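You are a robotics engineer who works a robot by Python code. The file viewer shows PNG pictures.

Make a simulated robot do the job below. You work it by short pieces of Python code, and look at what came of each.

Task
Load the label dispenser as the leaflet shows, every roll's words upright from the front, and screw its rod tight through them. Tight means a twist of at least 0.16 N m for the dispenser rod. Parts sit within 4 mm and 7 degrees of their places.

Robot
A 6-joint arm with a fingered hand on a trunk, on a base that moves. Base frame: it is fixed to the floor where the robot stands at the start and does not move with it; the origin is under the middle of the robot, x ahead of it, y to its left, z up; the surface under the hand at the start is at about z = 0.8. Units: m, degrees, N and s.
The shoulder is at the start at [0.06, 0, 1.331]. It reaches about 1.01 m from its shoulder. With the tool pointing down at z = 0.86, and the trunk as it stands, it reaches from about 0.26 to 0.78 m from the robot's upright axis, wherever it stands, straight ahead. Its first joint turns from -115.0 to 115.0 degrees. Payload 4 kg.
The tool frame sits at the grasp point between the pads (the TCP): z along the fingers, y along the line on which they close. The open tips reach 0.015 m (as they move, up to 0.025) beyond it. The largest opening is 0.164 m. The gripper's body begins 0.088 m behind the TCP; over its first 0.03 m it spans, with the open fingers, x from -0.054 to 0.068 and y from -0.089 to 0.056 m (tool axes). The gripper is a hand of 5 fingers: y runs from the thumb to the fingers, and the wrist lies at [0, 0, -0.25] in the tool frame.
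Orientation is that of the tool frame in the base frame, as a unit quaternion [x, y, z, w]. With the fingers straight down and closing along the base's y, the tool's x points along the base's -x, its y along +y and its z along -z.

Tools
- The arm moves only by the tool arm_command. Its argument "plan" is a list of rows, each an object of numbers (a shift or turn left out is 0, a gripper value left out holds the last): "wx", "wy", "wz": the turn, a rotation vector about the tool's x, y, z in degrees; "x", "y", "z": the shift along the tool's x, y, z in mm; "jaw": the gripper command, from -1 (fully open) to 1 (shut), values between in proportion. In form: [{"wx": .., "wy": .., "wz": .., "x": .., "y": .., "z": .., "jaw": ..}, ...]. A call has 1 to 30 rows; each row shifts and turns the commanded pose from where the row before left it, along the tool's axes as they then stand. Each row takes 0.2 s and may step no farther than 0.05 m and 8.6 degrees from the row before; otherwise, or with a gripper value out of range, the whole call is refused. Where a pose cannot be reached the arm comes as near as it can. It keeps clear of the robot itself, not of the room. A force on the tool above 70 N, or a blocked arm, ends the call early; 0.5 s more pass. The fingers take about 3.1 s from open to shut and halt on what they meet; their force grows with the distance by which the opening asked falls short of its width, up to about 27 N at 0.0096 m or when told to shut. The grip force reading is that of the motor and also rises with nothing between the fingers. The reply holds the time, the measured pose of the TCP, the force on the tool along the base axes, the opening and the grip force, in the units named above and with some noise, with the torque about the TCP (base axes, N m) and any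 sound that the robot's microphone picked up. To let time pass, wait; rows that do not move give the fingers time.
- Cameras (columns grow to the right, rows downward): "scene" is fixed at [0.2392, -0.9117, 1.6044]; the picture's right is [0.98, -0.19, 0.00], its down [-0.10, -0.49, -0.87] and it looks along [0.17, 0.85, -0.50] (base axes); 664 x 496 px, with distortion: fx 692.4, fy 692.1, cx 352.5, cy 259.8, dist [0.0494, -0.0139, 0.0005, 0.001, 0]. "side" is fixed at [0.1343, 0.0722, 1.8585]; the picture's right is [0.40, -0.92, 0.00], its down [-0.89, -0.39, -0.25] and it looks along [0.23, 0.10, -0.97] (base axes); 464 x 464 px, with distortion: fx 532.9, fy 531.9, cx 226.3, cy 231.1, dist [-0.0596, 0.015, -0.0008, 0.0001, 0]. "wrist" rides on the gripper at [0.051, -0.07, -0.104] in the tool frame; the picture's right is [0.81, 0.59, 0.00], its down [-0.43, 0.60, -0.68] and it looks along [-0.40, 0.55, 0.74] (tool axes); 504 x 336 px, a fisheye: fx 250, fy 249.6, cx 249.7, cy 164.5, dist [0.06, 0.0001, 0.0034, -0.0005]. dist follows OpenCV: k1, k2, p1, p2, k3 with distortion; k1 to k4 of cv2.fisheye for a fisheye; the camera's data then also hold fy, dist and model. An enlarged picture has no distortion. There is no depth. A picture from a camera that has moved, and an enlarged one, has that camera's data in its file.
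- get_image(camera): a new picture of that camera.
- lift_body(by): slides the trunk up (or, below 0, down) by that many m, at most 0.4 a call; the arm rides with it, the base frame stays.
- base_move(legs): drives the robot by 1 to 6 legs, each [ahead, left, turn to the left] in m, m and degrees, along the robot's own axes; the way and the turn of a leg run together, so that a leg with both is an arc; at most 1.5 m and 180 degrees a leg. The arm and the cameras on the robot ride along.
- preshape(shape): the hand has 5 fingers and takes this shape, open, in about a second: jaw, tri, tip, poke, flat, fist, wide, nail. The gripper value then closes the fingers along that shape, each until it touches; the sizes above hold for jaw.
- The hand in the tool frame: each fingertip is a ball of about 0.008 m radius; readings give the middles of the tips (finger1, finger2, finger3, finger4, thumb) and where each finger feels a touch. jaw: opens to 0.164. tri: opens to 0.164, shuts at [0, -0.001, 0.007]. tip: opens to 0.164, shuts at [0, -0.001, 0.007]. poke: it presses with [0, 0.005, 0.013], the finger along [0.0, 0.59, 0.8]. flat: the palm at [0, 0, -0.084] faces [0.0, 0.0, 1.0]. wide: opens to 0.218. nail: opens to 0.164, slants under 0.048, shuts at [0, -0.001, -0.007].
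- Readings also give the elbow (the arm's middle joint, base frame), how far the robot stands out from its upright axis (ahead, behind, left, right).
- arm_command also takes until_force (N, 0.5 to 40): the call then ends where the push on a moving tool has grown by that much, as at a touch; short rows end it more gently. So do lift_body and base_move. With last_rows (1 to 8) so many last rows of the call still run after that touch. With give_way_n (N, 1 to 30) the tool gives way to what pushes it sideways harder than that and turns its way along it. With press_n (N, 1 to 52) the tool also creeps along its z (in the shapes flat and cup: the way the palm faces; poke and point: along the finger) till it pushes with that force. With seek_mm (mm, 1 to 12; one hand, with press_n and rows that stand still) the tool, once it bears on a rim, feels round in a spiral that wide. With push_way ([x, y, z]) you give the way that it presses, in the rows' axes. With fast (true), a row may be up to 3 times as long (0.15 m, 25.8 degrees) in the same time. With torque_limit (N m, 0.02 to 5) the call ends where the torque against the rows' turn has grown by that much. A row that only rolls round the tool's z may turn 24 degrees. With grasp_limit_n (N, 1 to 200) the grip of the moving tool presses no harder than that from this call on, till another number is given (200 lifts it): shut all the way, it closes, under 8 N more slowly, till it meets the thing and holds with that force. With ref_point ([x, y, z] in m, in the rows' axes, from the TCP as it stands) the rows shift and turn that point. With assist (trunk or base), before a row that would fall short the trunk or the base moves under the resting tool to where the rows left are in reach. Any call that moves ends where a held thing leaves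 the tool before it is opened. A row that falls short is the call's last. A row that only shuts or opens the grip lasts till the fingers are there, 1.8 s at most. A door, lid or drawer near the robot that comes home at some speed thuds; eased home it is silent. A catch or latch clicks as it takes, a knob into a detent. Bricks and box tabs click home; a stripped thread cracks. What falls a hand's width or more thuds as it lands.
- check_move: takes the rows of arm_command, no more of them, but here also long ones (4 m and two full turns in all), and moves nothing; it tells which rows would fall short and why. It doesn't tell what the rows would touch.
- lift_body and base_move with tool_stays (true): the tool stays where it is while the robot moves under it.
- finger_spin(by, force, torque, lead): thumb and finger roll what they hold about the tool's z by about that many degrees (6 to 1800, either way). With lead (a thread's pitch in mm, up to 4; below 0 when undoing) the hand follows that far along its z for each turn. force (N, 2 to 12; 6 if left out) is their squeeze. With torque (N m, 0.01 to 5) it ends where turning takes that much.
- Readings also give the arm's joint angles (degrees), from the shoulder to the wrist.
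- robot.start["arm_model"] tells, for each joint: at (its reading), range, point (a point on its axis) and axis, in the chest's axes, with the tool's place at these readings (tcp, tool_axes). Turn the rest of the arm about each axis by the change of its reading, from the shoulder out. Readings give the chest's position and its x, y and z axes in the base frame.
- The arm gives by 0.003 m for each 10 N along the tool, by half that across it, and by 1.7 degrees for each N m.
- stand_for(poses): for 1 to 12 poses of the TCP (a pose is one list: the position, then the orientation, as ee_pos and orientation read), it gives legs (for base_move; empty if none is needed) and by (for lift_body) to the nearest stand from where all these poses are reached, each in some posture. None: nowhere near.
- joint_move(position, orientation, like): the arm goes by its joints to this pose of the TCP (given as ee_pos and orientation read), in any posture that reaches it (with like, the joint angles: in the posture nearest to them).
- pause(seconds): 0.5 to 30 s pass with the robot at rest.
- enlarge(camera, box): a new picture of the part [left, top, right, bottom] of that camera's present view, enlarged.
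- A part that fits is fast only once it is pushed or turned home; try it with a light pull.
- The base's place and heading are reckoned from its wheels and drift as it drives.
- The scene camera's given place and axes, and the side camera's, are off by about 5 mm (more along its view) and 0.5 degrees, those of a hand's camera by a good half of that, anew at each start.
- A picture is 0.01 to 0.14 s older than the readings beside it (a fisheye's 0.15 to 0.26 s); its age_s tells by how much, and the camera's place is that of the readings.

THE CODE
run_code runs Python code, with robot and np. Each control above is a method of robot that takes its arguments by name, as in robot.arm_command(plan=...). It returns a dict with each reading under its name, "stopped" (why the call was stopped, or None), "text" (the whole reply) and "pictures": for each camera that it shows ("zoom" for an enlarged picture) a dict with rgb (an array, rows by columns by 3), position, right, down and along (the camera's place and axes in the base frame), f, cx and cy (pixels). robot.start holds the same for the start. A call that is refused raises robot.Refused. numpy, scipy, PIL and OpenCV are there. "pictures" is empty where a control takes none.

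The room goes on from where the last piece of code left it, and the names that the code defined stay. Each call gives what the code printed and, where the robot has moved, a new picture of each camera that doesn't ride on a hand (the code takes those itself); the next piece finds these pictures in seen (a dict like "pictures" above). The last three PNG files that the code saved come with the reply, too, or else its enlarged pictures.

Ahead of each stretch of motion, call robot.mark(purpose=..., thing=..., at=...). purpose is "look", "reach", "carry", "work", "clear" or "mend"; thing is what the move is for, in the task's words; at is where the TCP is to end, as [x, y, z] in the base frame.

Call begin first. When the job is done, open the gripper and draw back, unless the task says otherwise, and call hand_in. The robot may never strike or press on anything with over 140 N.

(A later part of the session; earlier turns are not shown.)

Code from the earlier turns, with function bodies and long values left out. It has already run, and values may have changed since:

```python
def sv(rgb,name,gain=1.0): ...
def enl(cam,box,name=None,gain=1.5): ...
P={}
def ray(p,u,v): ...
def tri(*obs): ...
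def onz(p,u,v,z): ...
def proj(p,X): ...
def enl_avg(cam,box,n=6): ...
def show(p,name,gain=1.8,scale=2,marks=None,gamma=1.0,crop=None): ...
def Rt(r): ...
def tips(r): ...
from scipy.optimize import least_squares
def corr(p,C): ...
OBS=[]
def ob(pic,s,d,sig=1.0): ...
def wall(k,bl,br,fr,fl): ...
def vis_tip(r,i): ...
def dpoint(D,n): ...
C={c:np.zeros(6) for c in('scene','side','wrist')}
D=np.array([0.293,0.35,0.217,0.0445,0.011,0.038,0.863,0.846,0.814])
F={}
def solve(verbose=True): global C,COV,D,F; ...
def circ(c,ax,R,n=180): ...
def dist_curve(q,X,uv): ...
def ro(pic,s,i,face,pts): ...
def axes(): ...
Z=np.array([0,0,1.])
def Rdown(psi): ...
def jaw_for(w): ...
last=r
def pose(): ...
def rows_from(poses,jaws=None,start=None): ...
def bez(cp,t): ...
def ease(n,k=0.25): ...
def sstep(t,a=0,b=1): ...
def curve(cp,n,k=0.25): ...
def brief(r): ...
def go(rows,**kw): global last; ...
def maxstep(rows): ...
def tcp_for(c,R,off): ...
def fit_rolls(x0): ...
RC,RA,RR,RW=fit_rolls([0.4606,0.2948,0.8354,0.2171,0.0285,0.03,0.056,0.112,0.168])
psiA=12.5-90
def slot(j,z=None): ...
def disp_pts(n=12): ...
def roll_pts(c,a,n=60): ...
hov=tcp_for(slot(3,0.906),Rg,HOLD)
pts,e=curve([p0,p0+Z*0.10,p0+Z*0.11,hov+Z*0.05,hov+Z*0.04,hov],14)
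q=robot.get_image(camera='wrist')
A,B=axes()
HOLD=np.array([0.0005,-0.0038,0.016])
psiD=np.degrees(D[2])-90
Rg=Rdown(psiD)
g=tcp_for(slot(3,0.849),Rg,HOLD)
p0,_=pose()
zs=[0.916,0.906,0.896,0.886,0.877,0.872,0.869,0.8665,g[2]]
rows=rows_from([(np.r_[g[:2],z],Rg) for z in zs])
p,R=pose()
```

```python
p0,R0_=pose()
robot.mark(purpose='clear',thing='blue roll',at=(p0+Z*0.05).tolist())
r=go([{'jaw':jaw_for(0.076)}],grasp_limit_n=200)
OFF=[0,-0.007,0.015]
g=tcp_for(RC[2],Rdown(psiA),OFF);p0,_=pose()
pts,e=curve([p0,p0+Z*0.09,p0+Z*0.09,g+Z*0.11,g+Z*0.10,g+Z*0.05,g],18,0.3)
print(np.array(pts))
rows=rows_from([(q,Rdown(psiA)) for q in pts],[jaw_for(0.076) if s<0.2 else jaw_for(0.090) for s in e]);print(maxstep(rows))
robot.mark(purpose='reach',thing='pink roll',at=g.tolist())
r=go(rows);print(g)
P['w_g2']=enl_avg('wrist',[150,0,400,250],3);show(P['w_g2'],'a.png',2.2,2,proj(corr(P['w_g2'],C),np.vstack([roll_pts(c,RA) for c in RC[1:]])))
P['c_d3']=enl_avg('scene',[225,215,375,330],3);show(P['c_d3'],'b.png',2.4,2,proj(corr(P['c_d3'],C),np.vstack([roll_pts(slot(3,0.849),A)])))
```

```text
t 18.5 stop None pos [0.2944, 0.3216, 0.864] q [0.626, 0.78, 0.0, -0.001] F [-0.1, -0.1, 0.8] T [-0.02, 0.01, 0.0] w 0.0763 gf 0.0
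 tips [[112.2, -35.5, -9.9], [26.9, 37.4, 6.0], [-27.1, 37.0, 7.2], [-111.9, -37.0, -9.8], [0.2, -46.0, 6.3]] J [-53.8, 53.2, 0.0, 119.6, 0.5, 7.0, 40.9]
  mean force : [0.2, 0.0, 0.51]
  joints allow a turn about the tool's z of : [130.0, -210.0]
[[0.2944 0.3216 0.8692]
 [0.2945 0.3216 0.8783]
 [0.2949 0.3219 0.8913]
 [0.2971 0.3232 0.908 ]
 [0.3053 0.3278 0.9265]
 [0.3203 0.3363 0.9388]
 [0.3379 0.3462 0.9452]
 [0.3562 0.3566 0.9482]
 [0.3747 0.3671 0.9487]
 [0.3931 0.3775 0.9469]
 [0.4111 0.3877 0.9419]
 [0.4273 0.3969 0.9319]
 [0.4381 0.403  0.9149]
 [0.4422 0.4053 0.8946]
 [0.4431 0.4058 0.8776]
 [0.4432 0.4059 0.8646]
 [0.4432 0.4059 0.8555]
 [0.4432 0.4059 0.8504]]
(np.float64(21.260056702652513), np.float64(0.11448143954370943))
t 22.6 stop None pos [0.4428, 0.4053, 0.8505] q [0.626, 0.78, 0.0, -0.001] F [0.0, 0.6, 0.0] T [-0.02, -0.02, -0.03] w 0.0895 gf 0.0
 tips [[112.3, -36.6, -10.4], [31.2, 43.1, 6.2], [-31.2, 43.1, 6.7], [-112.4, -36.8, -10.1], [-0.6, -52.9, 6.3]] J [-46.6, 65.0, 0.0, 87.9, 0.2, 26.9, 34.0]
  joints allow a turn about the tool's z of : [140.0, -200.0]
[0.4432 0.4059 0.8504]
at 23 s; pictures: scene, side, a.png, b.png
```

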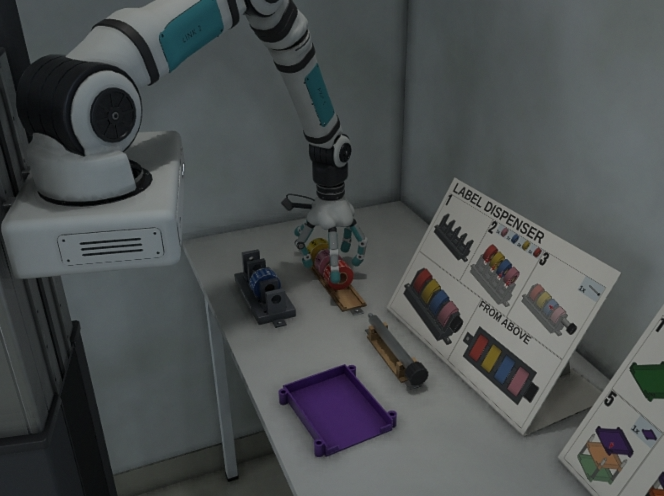

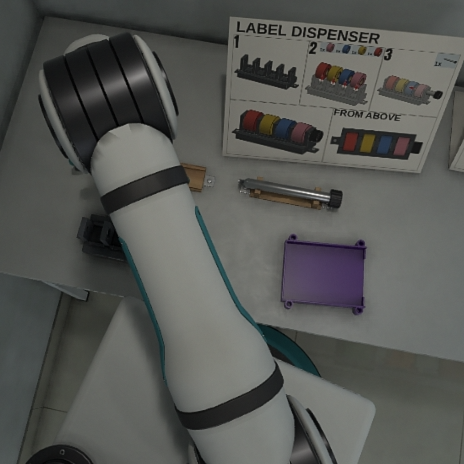

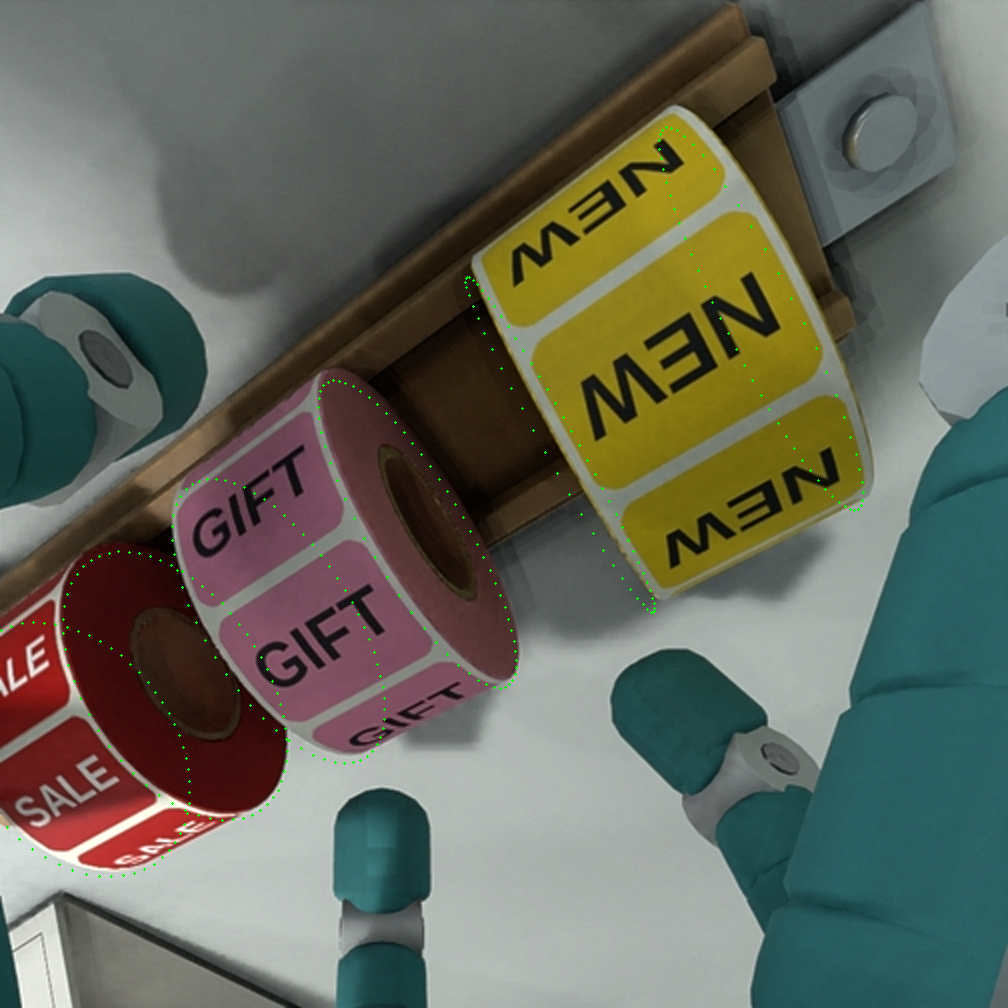

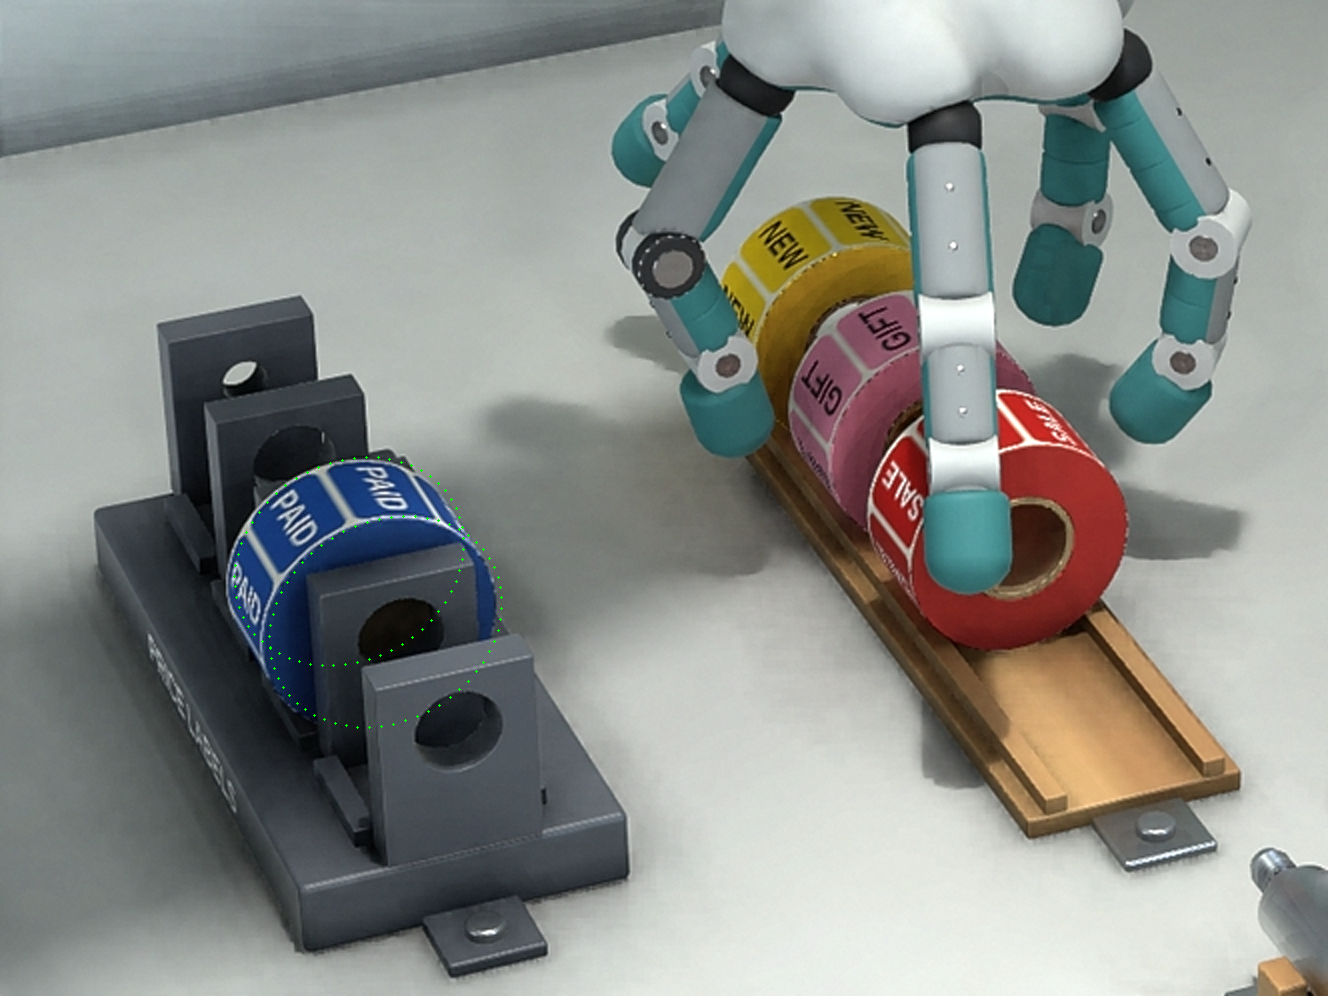

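```python
r=go([{'jaw':jaw_for(0.053)}])
P['w_g2']=enl_avg('wrist',[170,60,350,240],3);show(P['w_g2'],'a.png',2.2,2,proj(corr(P['w_g2'],C),np.vstack([roll_pts(c,RA) for c in RC[1:]])))
```

```text
t 24.1 stop None pos [0.4441, 0.4063, 0.853] q [0.626, 0.78, 0.0, -0.001] F [-1.4, -0.7, 4.0] T [-0.01, 0.06, 0.02] w 0.0526 gf 12.4
 tips [[100.6, -33.0, -0.7], [19.5, 20.8, 3.7], [-20.0, 20.4, 3.8], [-101.2, -33.1, -2.3], [-0.2, -23.8, 1.7]] J [-46.6, 64.8, 0.0, 87.9, 0.3, 27.0, 33.9]
  mean force : [-0.88, -0.22, 1.28]
  touch : [None, [0.0145, 0.0216, 0.0044], [-0.0153, 0.0212, 0.0047], None, [0.0003, -0.02, 0.004]]
  joints allow a turn about the tool's z of : [140.0, -200.0]
at 24 s; pictures: scene, side, a.png
```

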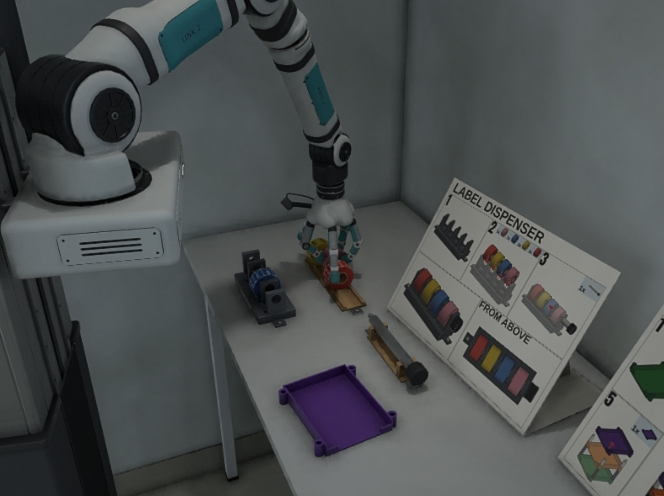

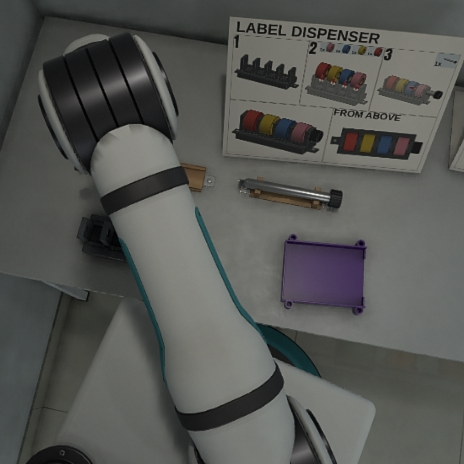

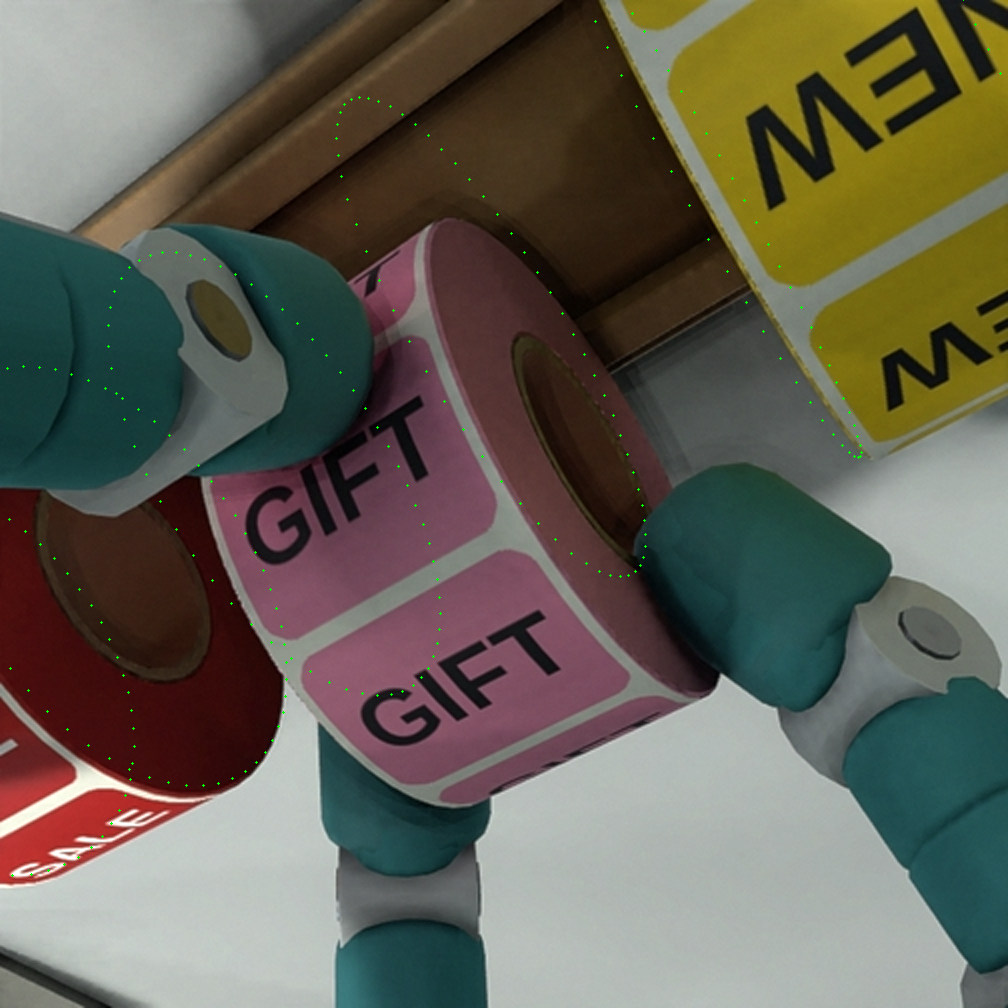

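```python
def fit_one(obs,c0,a0,corepts=()):
    # obs: (pic, scale, face sign along a0, pts)
    u=np.cross(a0,Z);u/=np.linalg.norm(u);v=np.cross(u,a0)
    def un(x):
        a=a0+x[3]*u+x[4]*v;return c0+x[:3]*1e-3,a/np.linalg.norm(a)
    def res(x):
        c,a=un(x);o=[]
        for pic,s,f,pts in obs:
            q=corr(P[pic],C);X=circ(c+a*f*RW/2,a,RR)
            o+=[dist_curve(q,X,(np.array(uv)+.5)/s-.5) for uv in pts]
        for pic,s,f,uv in corepts: o+=list(proj(corr(P[pic],C),c+a*f*RW/2)[0]-((np.array(uv)+.5)/s-.5))
        return np.r_[o,x[3:5]/0.05]
    s=least_squares(res,np.zeros(5),x_scale=[1,1,1,.02,.02],loss='soft_l1');print('res',s.fun.round(1));return un(s.x)
p,R=pose()
c,a=fit_one([('w_g2',2,1,[(447,217),(424,290),(470,440),(560,590),(690,697),(718,675),(610,375),(530,275)]),('w_g2',2,-1,[(203,490),(270,650),(370,770),(450,806)])],p+R@[0,0.007,0.014],R[:,0])
print('in hand',R.T@(c-p),R.T@a,'vs rack',(c-RC[2])@np.c_[A,B,Z])
P['c_g2']=enl_avg('scene',[280,215,390,298],3);show(P['c_g2'],'a.png',2.4,2,proj(corr(P['c_g2'],C),roll_pts(c,a)))
```

```text
res [ 5.3 -0.3  0.6  0.7  0.2  0.2 -0.4 -0.4  0.  -2.8 -0.7  0.9 -0.6  0.4]
in hand [0.0002 0.0067 0.0117] [ 0.9993 -0.0301 -0.0201] vs rack [0.0004 0.0147 0.0059]
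at 24 s; pictures: a.png
```

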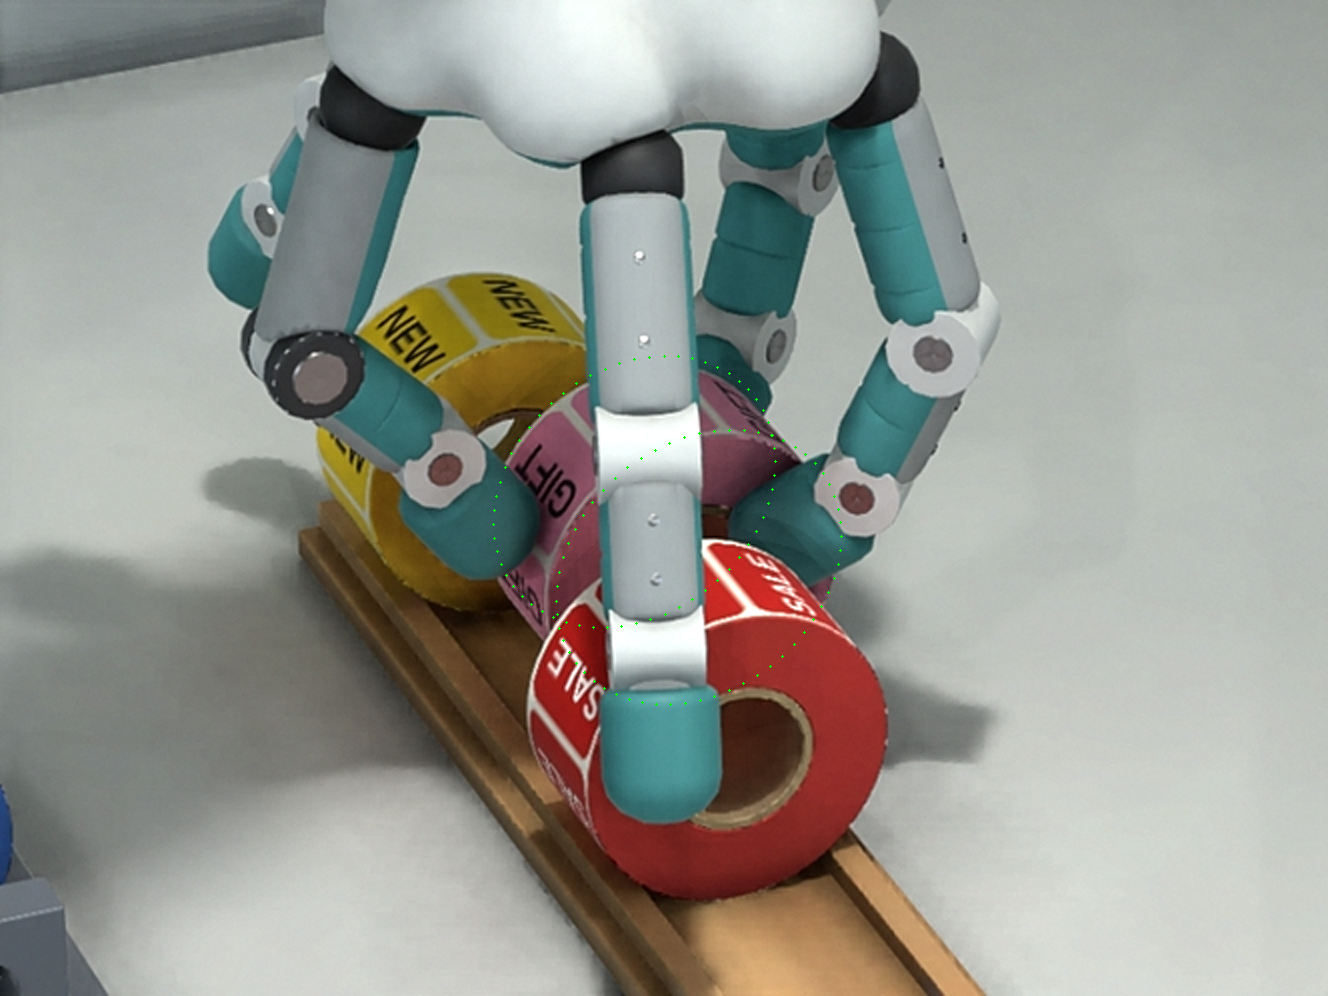

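```python
OFF=[0,-0.0045,0.0145]
g=tcp_for(RC[2],Rdown(psiA),OFF)
robot.mark(purpose='mend',thing='pink roll',at=g.tolist())
r=go([{'y':-4,'z':-2},{'y':-5,'z':0},{'y':-4,'z':2},{'y':-0.7,'z':2},{'z':0.8}])
r=go([{'jaw':jaw_for(0.084)}])
p0,_=pose()
pts,e=curve([p0,g],4)
r=go(rows_from([(q,Rdown(psiA)) for q in pts]))
P['w_g2']=enl_avg('wrist',[150,0,400,250],3);show(P['w_g2'],'a.png',2.2,2,proj(corr(P['w_g2'],C),np.vstack([roll_pts(c,RA) for c in RC[1:]])))
```

```text
t 25.1 stop stopped in row 3: the held thing left the tool; the commanded pose is now the measured one pos [0.4384, 0.4064, 0.8543] q [0.626, 0.78, 0.0, -0.001] F [-0.1, 0.7, 0.8] T [0.02, 0.0, 0.02] w 0.053 gf 0.0
 tips [[112.2, -35.9, -10.2], [22.2, 28.7, 6.9], [-21.4, 29.3, 7.2], [-111.6, -36.2, -9.4], [-0.1, -33.8, 7.3]] J [-46.9, 64.2, 0.0, 89.0, 0.2, 26.6, 34.3]
  touch : [None, [0.0147, 0.03, 0.0075], [-0.0144, 0.0291, 0.0071], None, None]
  joints allow a turn about the tool's z of : [130.0, -200.0]
  stopped in row 3 : the held thing left the tool; the commanded pose is now the measured one
t 26.3 stop None pos [0.4379, 0.4063, 0.8545] q [0.626, 0.78, 0.0, -0.001] F [-0.9, -0.3, -0.5] T [-0.02, 0.02, -0.02] w 0.0839 gf 0.1
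 tips [[113.0, -36.6, -11.4], [30.1, 40.4, 6.1], [-29.1, 41.3, 7.8], [-112.3, -37.7, -11.1], [-0.1, -49.8, 7.3]] J [-46.9, 64.2, 0.0, 89.0, 0.2, 26.6, 34.3]
  mean force : [0.08, 0.01, -0.06]
  joints allow a turn about the tool's z of : [130.0, -200.0]
t 27.6 stop None pos [0.4413, 0.4048, 0.8506] q [0.626, 0.78, 0.0, -0.001] F [0.5, 0.6, -0.2] T [0.03, 0.02, -0.01] w 0.0838 gf 0.0
 tips [[113.0, -36.6, -11.4], [30.1, 40.4, 6.1], [-29.1, 41.3, 7.8], [-112.3, -37.7, -11.1], [-0.1, -49.8, 7.3]] J [-46.6, 64.9, 0.0, 88.4, 0.2, 26.4, 34.0]
  joints allow a turn about the tool's z of : [130.0, -200.0]
at 28 s; pictures: scene, side, a.png
```

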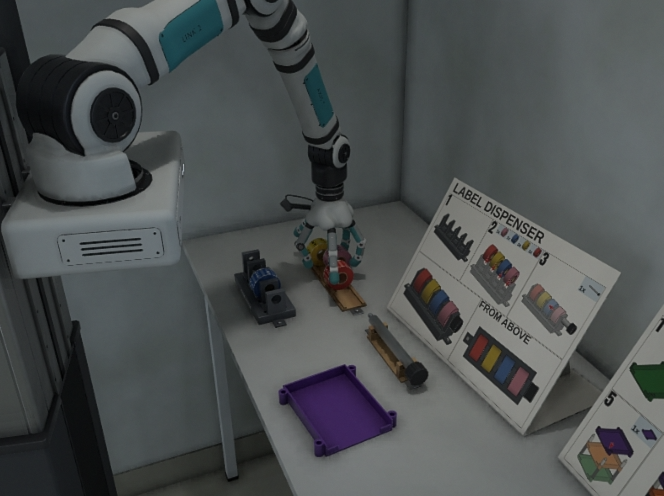

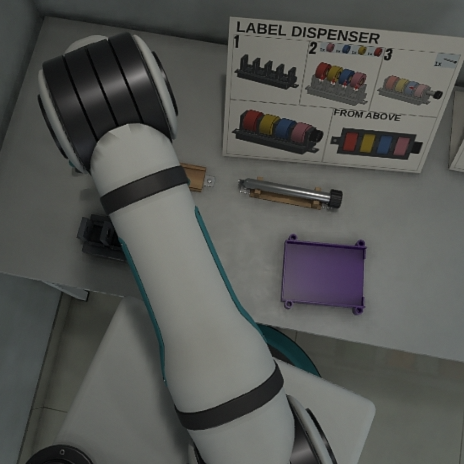

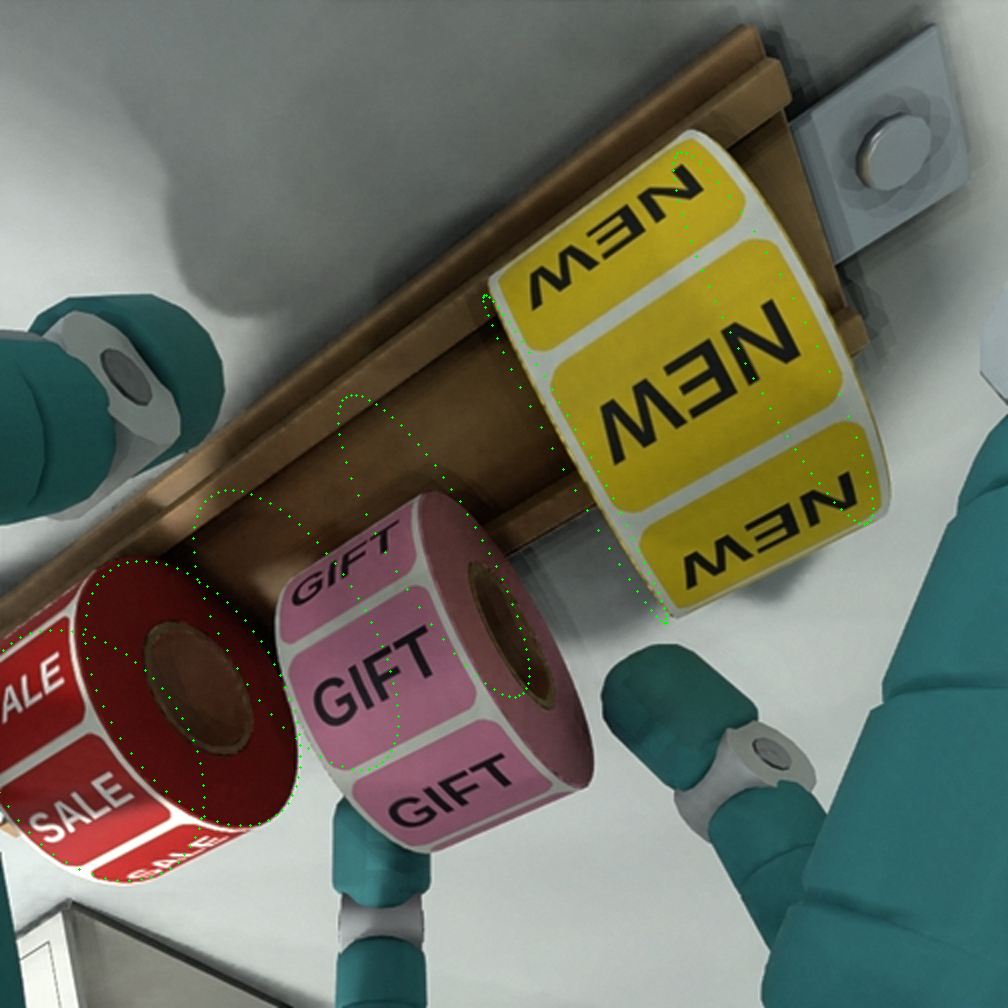

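```python
p,R=pose()
P['w_g3']=enl_avg('wrist',[200,100,330,230],3)
P['c_g3']=enl_avg('scene',[280,215,390,298],3)
c,a=fit_one([('w_g2',2,1,[(415,520),(435,620),(505,722),(570,788),(594,765),(560,650),(490,535)]),('w_g2',2,-1,[(274,625),(300,715),(370,820)])],RC[2]+B*0.018+Z*0.006,R[:,0])
print('in hand',R.T@(c-p),R.T@a,'vs rack',(c-RC[2])@np.c_[A,B,Z])
show(P['w_g3'],'a.png',2.2,2,proj(corr(P['w_g3'],C),roll_pts(c,a)))
show(P['c_g3'],'b.png',2.4,2,proj(corr(P['c_g3'],C),roll_pts(c,a)))
```

```text
res [ 0.2  3.8 -0.9  2.1  0.5 -0.7  0.5  1.2 -2.1 -0.8 -0.6  0.4]
in hand [0.002  0.0151 0.0098] [ 0.9993 -0.0324 -0.0187] vs rack [0.0013 0.02   0.0054]
at 28 s; pictures: a.png, b.png
```

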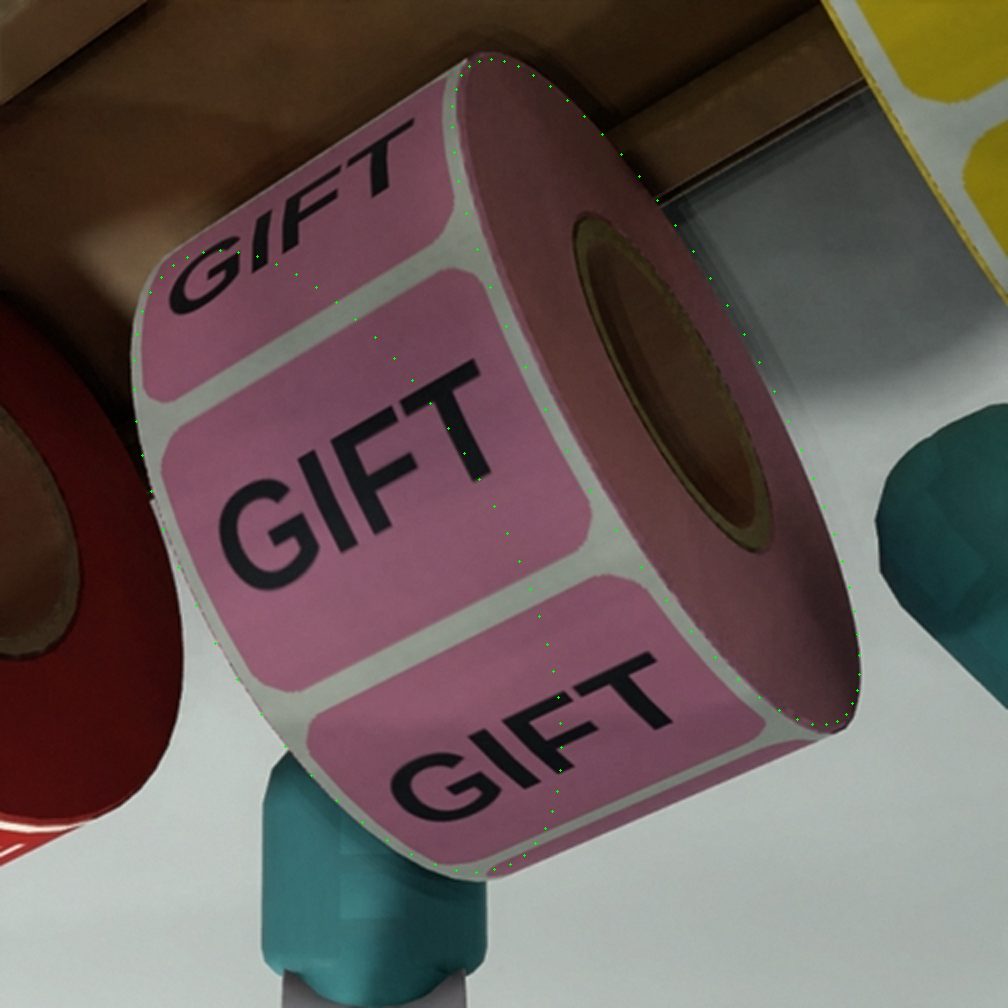

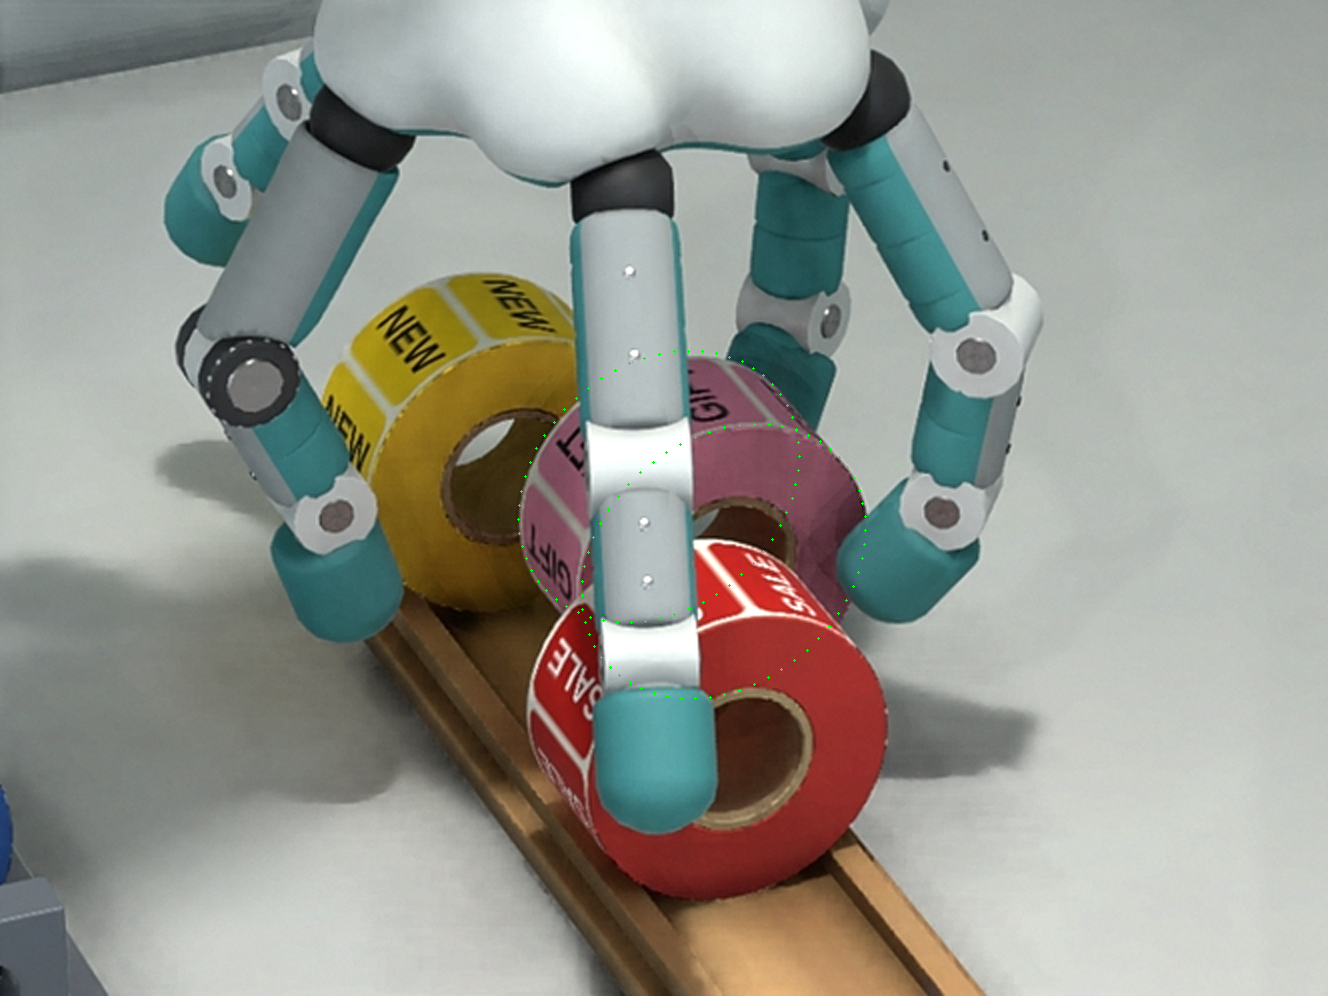

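```python
g=tcp_for(c-Z*0.0004,Rdown(psiA),[0,-0.004,0.0140]);p0,_=pose()
robot.mark(purpose='mend',thing='pink roll',at=g.tolist())
pts,e=curve([p0,g],4)
r=go(rows_from([(q,Rdown(psiA)) for q in pts]));print(g)
p,R=pose()
P['w_g3']=enl_avg('wrist',[170,60,350,240],3)
show(P['w_g3'],'a.png',2.2,2,proj(corr(P['w_g3'],C),roll_pts(c,a)))
r=go([{'jaw':1.0}],grasp_limit_n=6)
P['w_g3']=enl_avg('wrist',[170,60,350,240],3)
show(P['w_g3'],'b.png',2.2,2,proj(corr(P['w_g3'],C),roll_pts(c,a)))
```

```text
t 28.7 stop None pos [0.4585, 0.4105, 0.8524] q [0.626, 0.78, 0.002, 0.003] F [-0.1, 0.1, -0.9] T [0.01, -0.06, -0.02] w 0.0838 gf 0.0
 tips [[113.0, -36.6, -11.4], [30.1, 40.4, 6.1], [-29.1, 41.3, 7.8], [-112.3, -37.7, -11.1], [-0.1, -49.8, 7.3]] J [-45.9, 65.9, 0.0, 85.1, -0.7, 28.6, 34.0]
  joints allow a turn about the tool's z of : [140.0, -200.0]
[0.4595 0.4109 0.8544]
t 30.6 stop None pos [0.4587, 0.4102, 0.852] q [0.627, 0.779, 0.002, 0.003] F [1.0, 0.0, 0.4] T [0.03, 0.04, -0.01] w 0.051 gf 6.1
 tips [[105.2, -34.4, -5.6], [20.8, 26.7, 5.6], [-20.7, 25.3, 5.7], [-104.2, -34.3, -4.4], [0.3, -30.3, 6.4]] J [-45.9, 66.0, 0.0, 85.1, -0.7, 28.5, 34.0]
  mean force : [0.09, -0.09, 0.03]
  touch : [None, [0.0145, 0.0265, 0.0056], [-0.0157, 0.026, 0.0059], None, [-0.0002, -0.0233, 0.0074]]
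  joints allow a turn about the tool's z of : [140.0, -200.0]
at 31 s; pictures: scene, side, a.png, b.png
```

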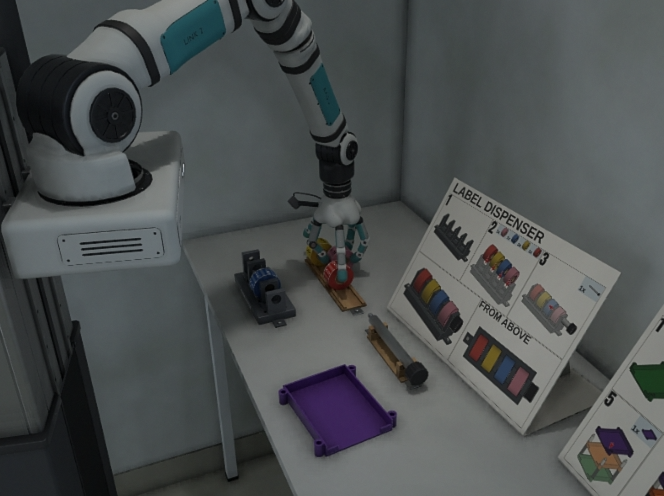

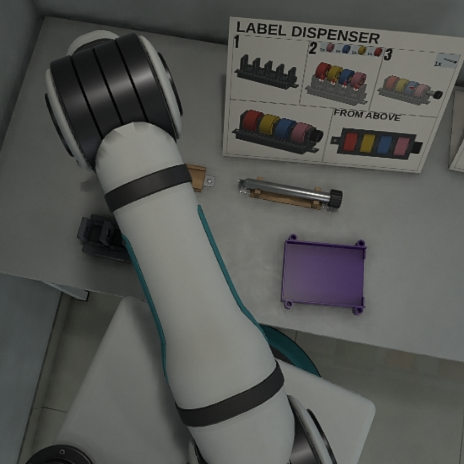

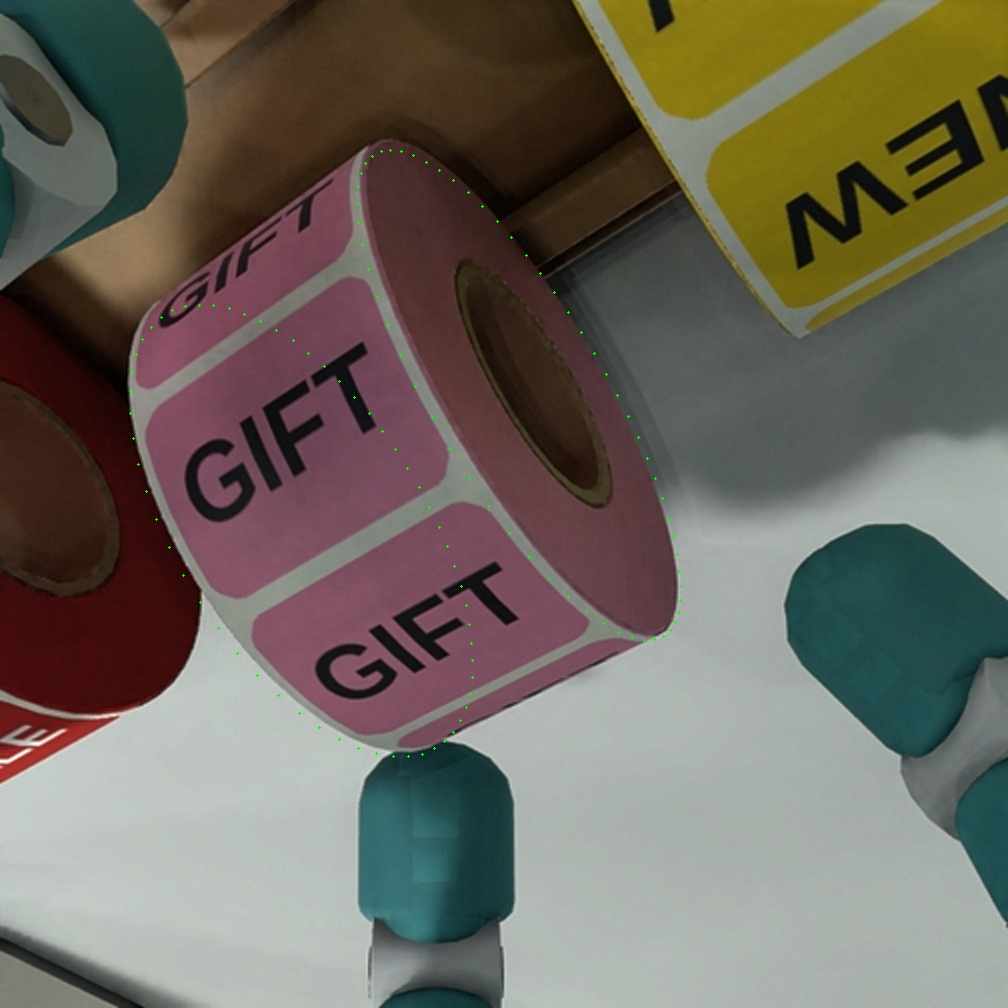

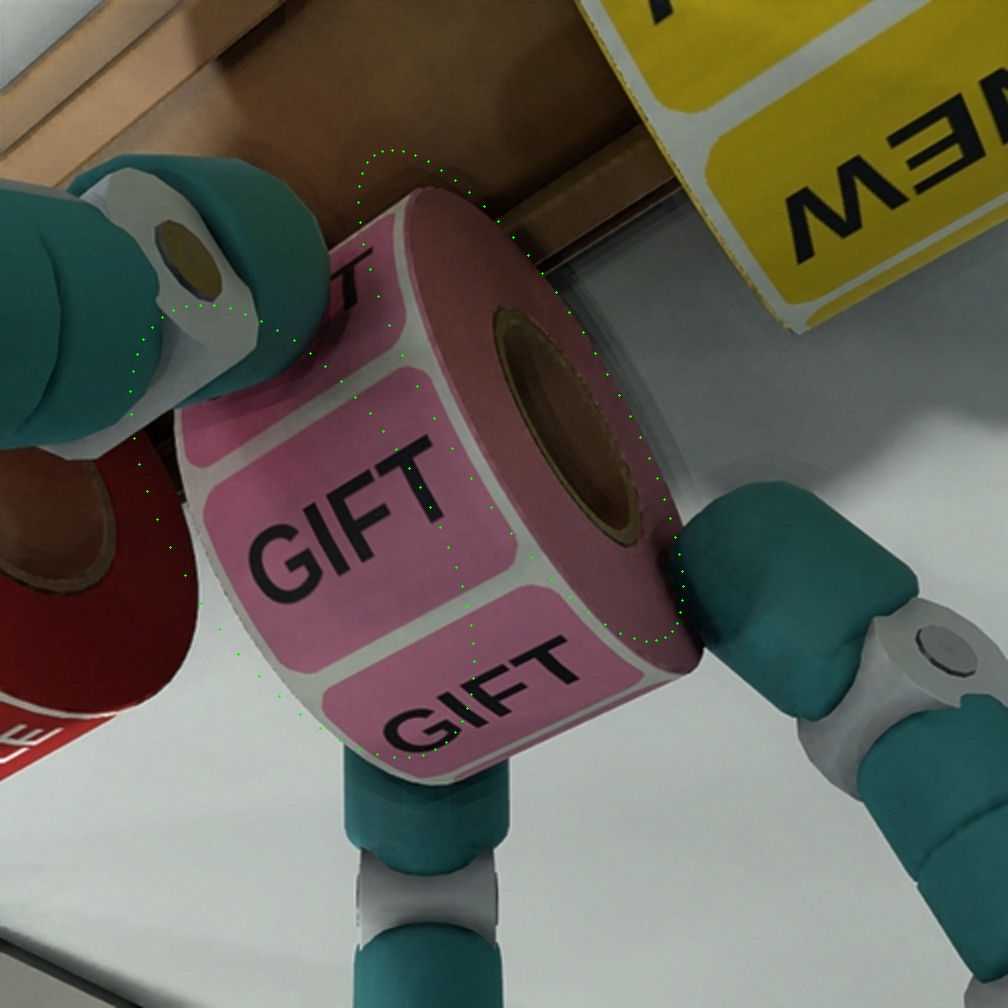

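```python
def carry_rows(p0,hov,psi0,psi1,top=0.96,n=30,lead=4,tail=1):
    up=np.r_[p0[:2],top];dn=np.r_[hov[:2],top]
    pts,e=curve([p0,up,up,up+Z*0.01,dn+Z*0.01,dn,hov],n,0.15)
    m=n-lead-tail;ee=np.r_[np.zeros(lead),ease(m,0.16),np.ones(tail)]
    return [(q,Rdown(psi0+(psi1-psi0)*s)) for q,s in zip(pts,ee)]
HOLD=np.array([0.0,0.004,0.013])
Rg=Rdown(psiD+180)
hov=tcp_for(slot(4,0.906)+Rg[:,1]*0.008,Rg,HOLD);p0,_=pose()
ps=carry_rows(p0,hov,psiA,psiD+180)
rows=rows_from(ps);print(maxstep(rows),[round(q[2],3) for q,_ in ps]);ck=robot.check_move(plan=rows)['text'];print(ck)
assert ck.startswith('every')
robot.mark(purpose='carry',thing='pink roll',at=(hov-Z*0.053).tolist())
r=go(rows)
p,R=pose()
P['w_d4']=enl_avg('wrist',[150,0,400,250],4);show(P['w_d4'],'a.png',2.4,2,proj(corr(P['w_d4'],C),np.vstack([disp_pts(),roll_pts(p+R@HOLD,R[:,0])])))
P['c_d4']=enl_avg('scene',[215,230,345,335],3);show(P['c_d4'],'b.png',2.4,2,proj(corr(P['c_d4'],C),np.vstack([roll_pts(p+R@HOLD,R[:,0])])))
```

```text
(np.float64(12.053602988318472), np.float64(8.131)) [np.float64(0.855), np.float64(0.861), np.float64(0.869), np.float64(0.881), np.float64(0.893), np.float64(0.905), np.float64(0.917), np.float64(0.929), np.float64(0.94), np.float64(0.949), np.float64(0.955), np.float64(0.959), np.float64(0.961), np.float64(0.962), np.float64(0.963), np.float64(0.964), np.float64(0.964), np.float64(0.964), np.float64(0.963), np.float64(0.963), np.float64(0.962), np.float64(0.96), np.float64(0.958), np.float64(0.956), np.float64(0.952), np.float64(0.945), np.float64(0.936), np.float64(0.928), np.float64(0.922), np.float64(0.919)]
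every row is in reach
fingertips at the last pose, as now bent (base frame): [[0.353, 0.183, 0.926], [0.275, 0.251, 0.915], [0.267, 0.293, 0.915], [0.307, 0.388, 0.925], [0.326, 0.284, 0.915]]
t 37.1 stop None pos [0.297, 0.2774, 0.9208] q [0.781, -0.625, -0.002, -0.001] F [-0.4, 0.5, -0.3] T [0.0, -0.01, 0.0] w 0.0499 gf 5.8
 tips [[88.7, -28.8, 4.8], [22.0, 28.3, 5.5], [-20.0, 27.6, 6.2], [-90.1, -29.0, 4.2], [0.3, -30.3, 6.4]] J [-49.3, 42.3, 0.0, 129.5, 1.5, 8.0, -144.9]
  touch : [None, [0.0151, 0.0278, 0.0059], [-0.0154, 0.0262, 0.0059], None, [0.0006, -0.0231, 0.0069]]
  joints allow a turn about the tool's z of : [320.0, -30.0]
at 37 s; pictures: scene, side, a.png, b.png
```

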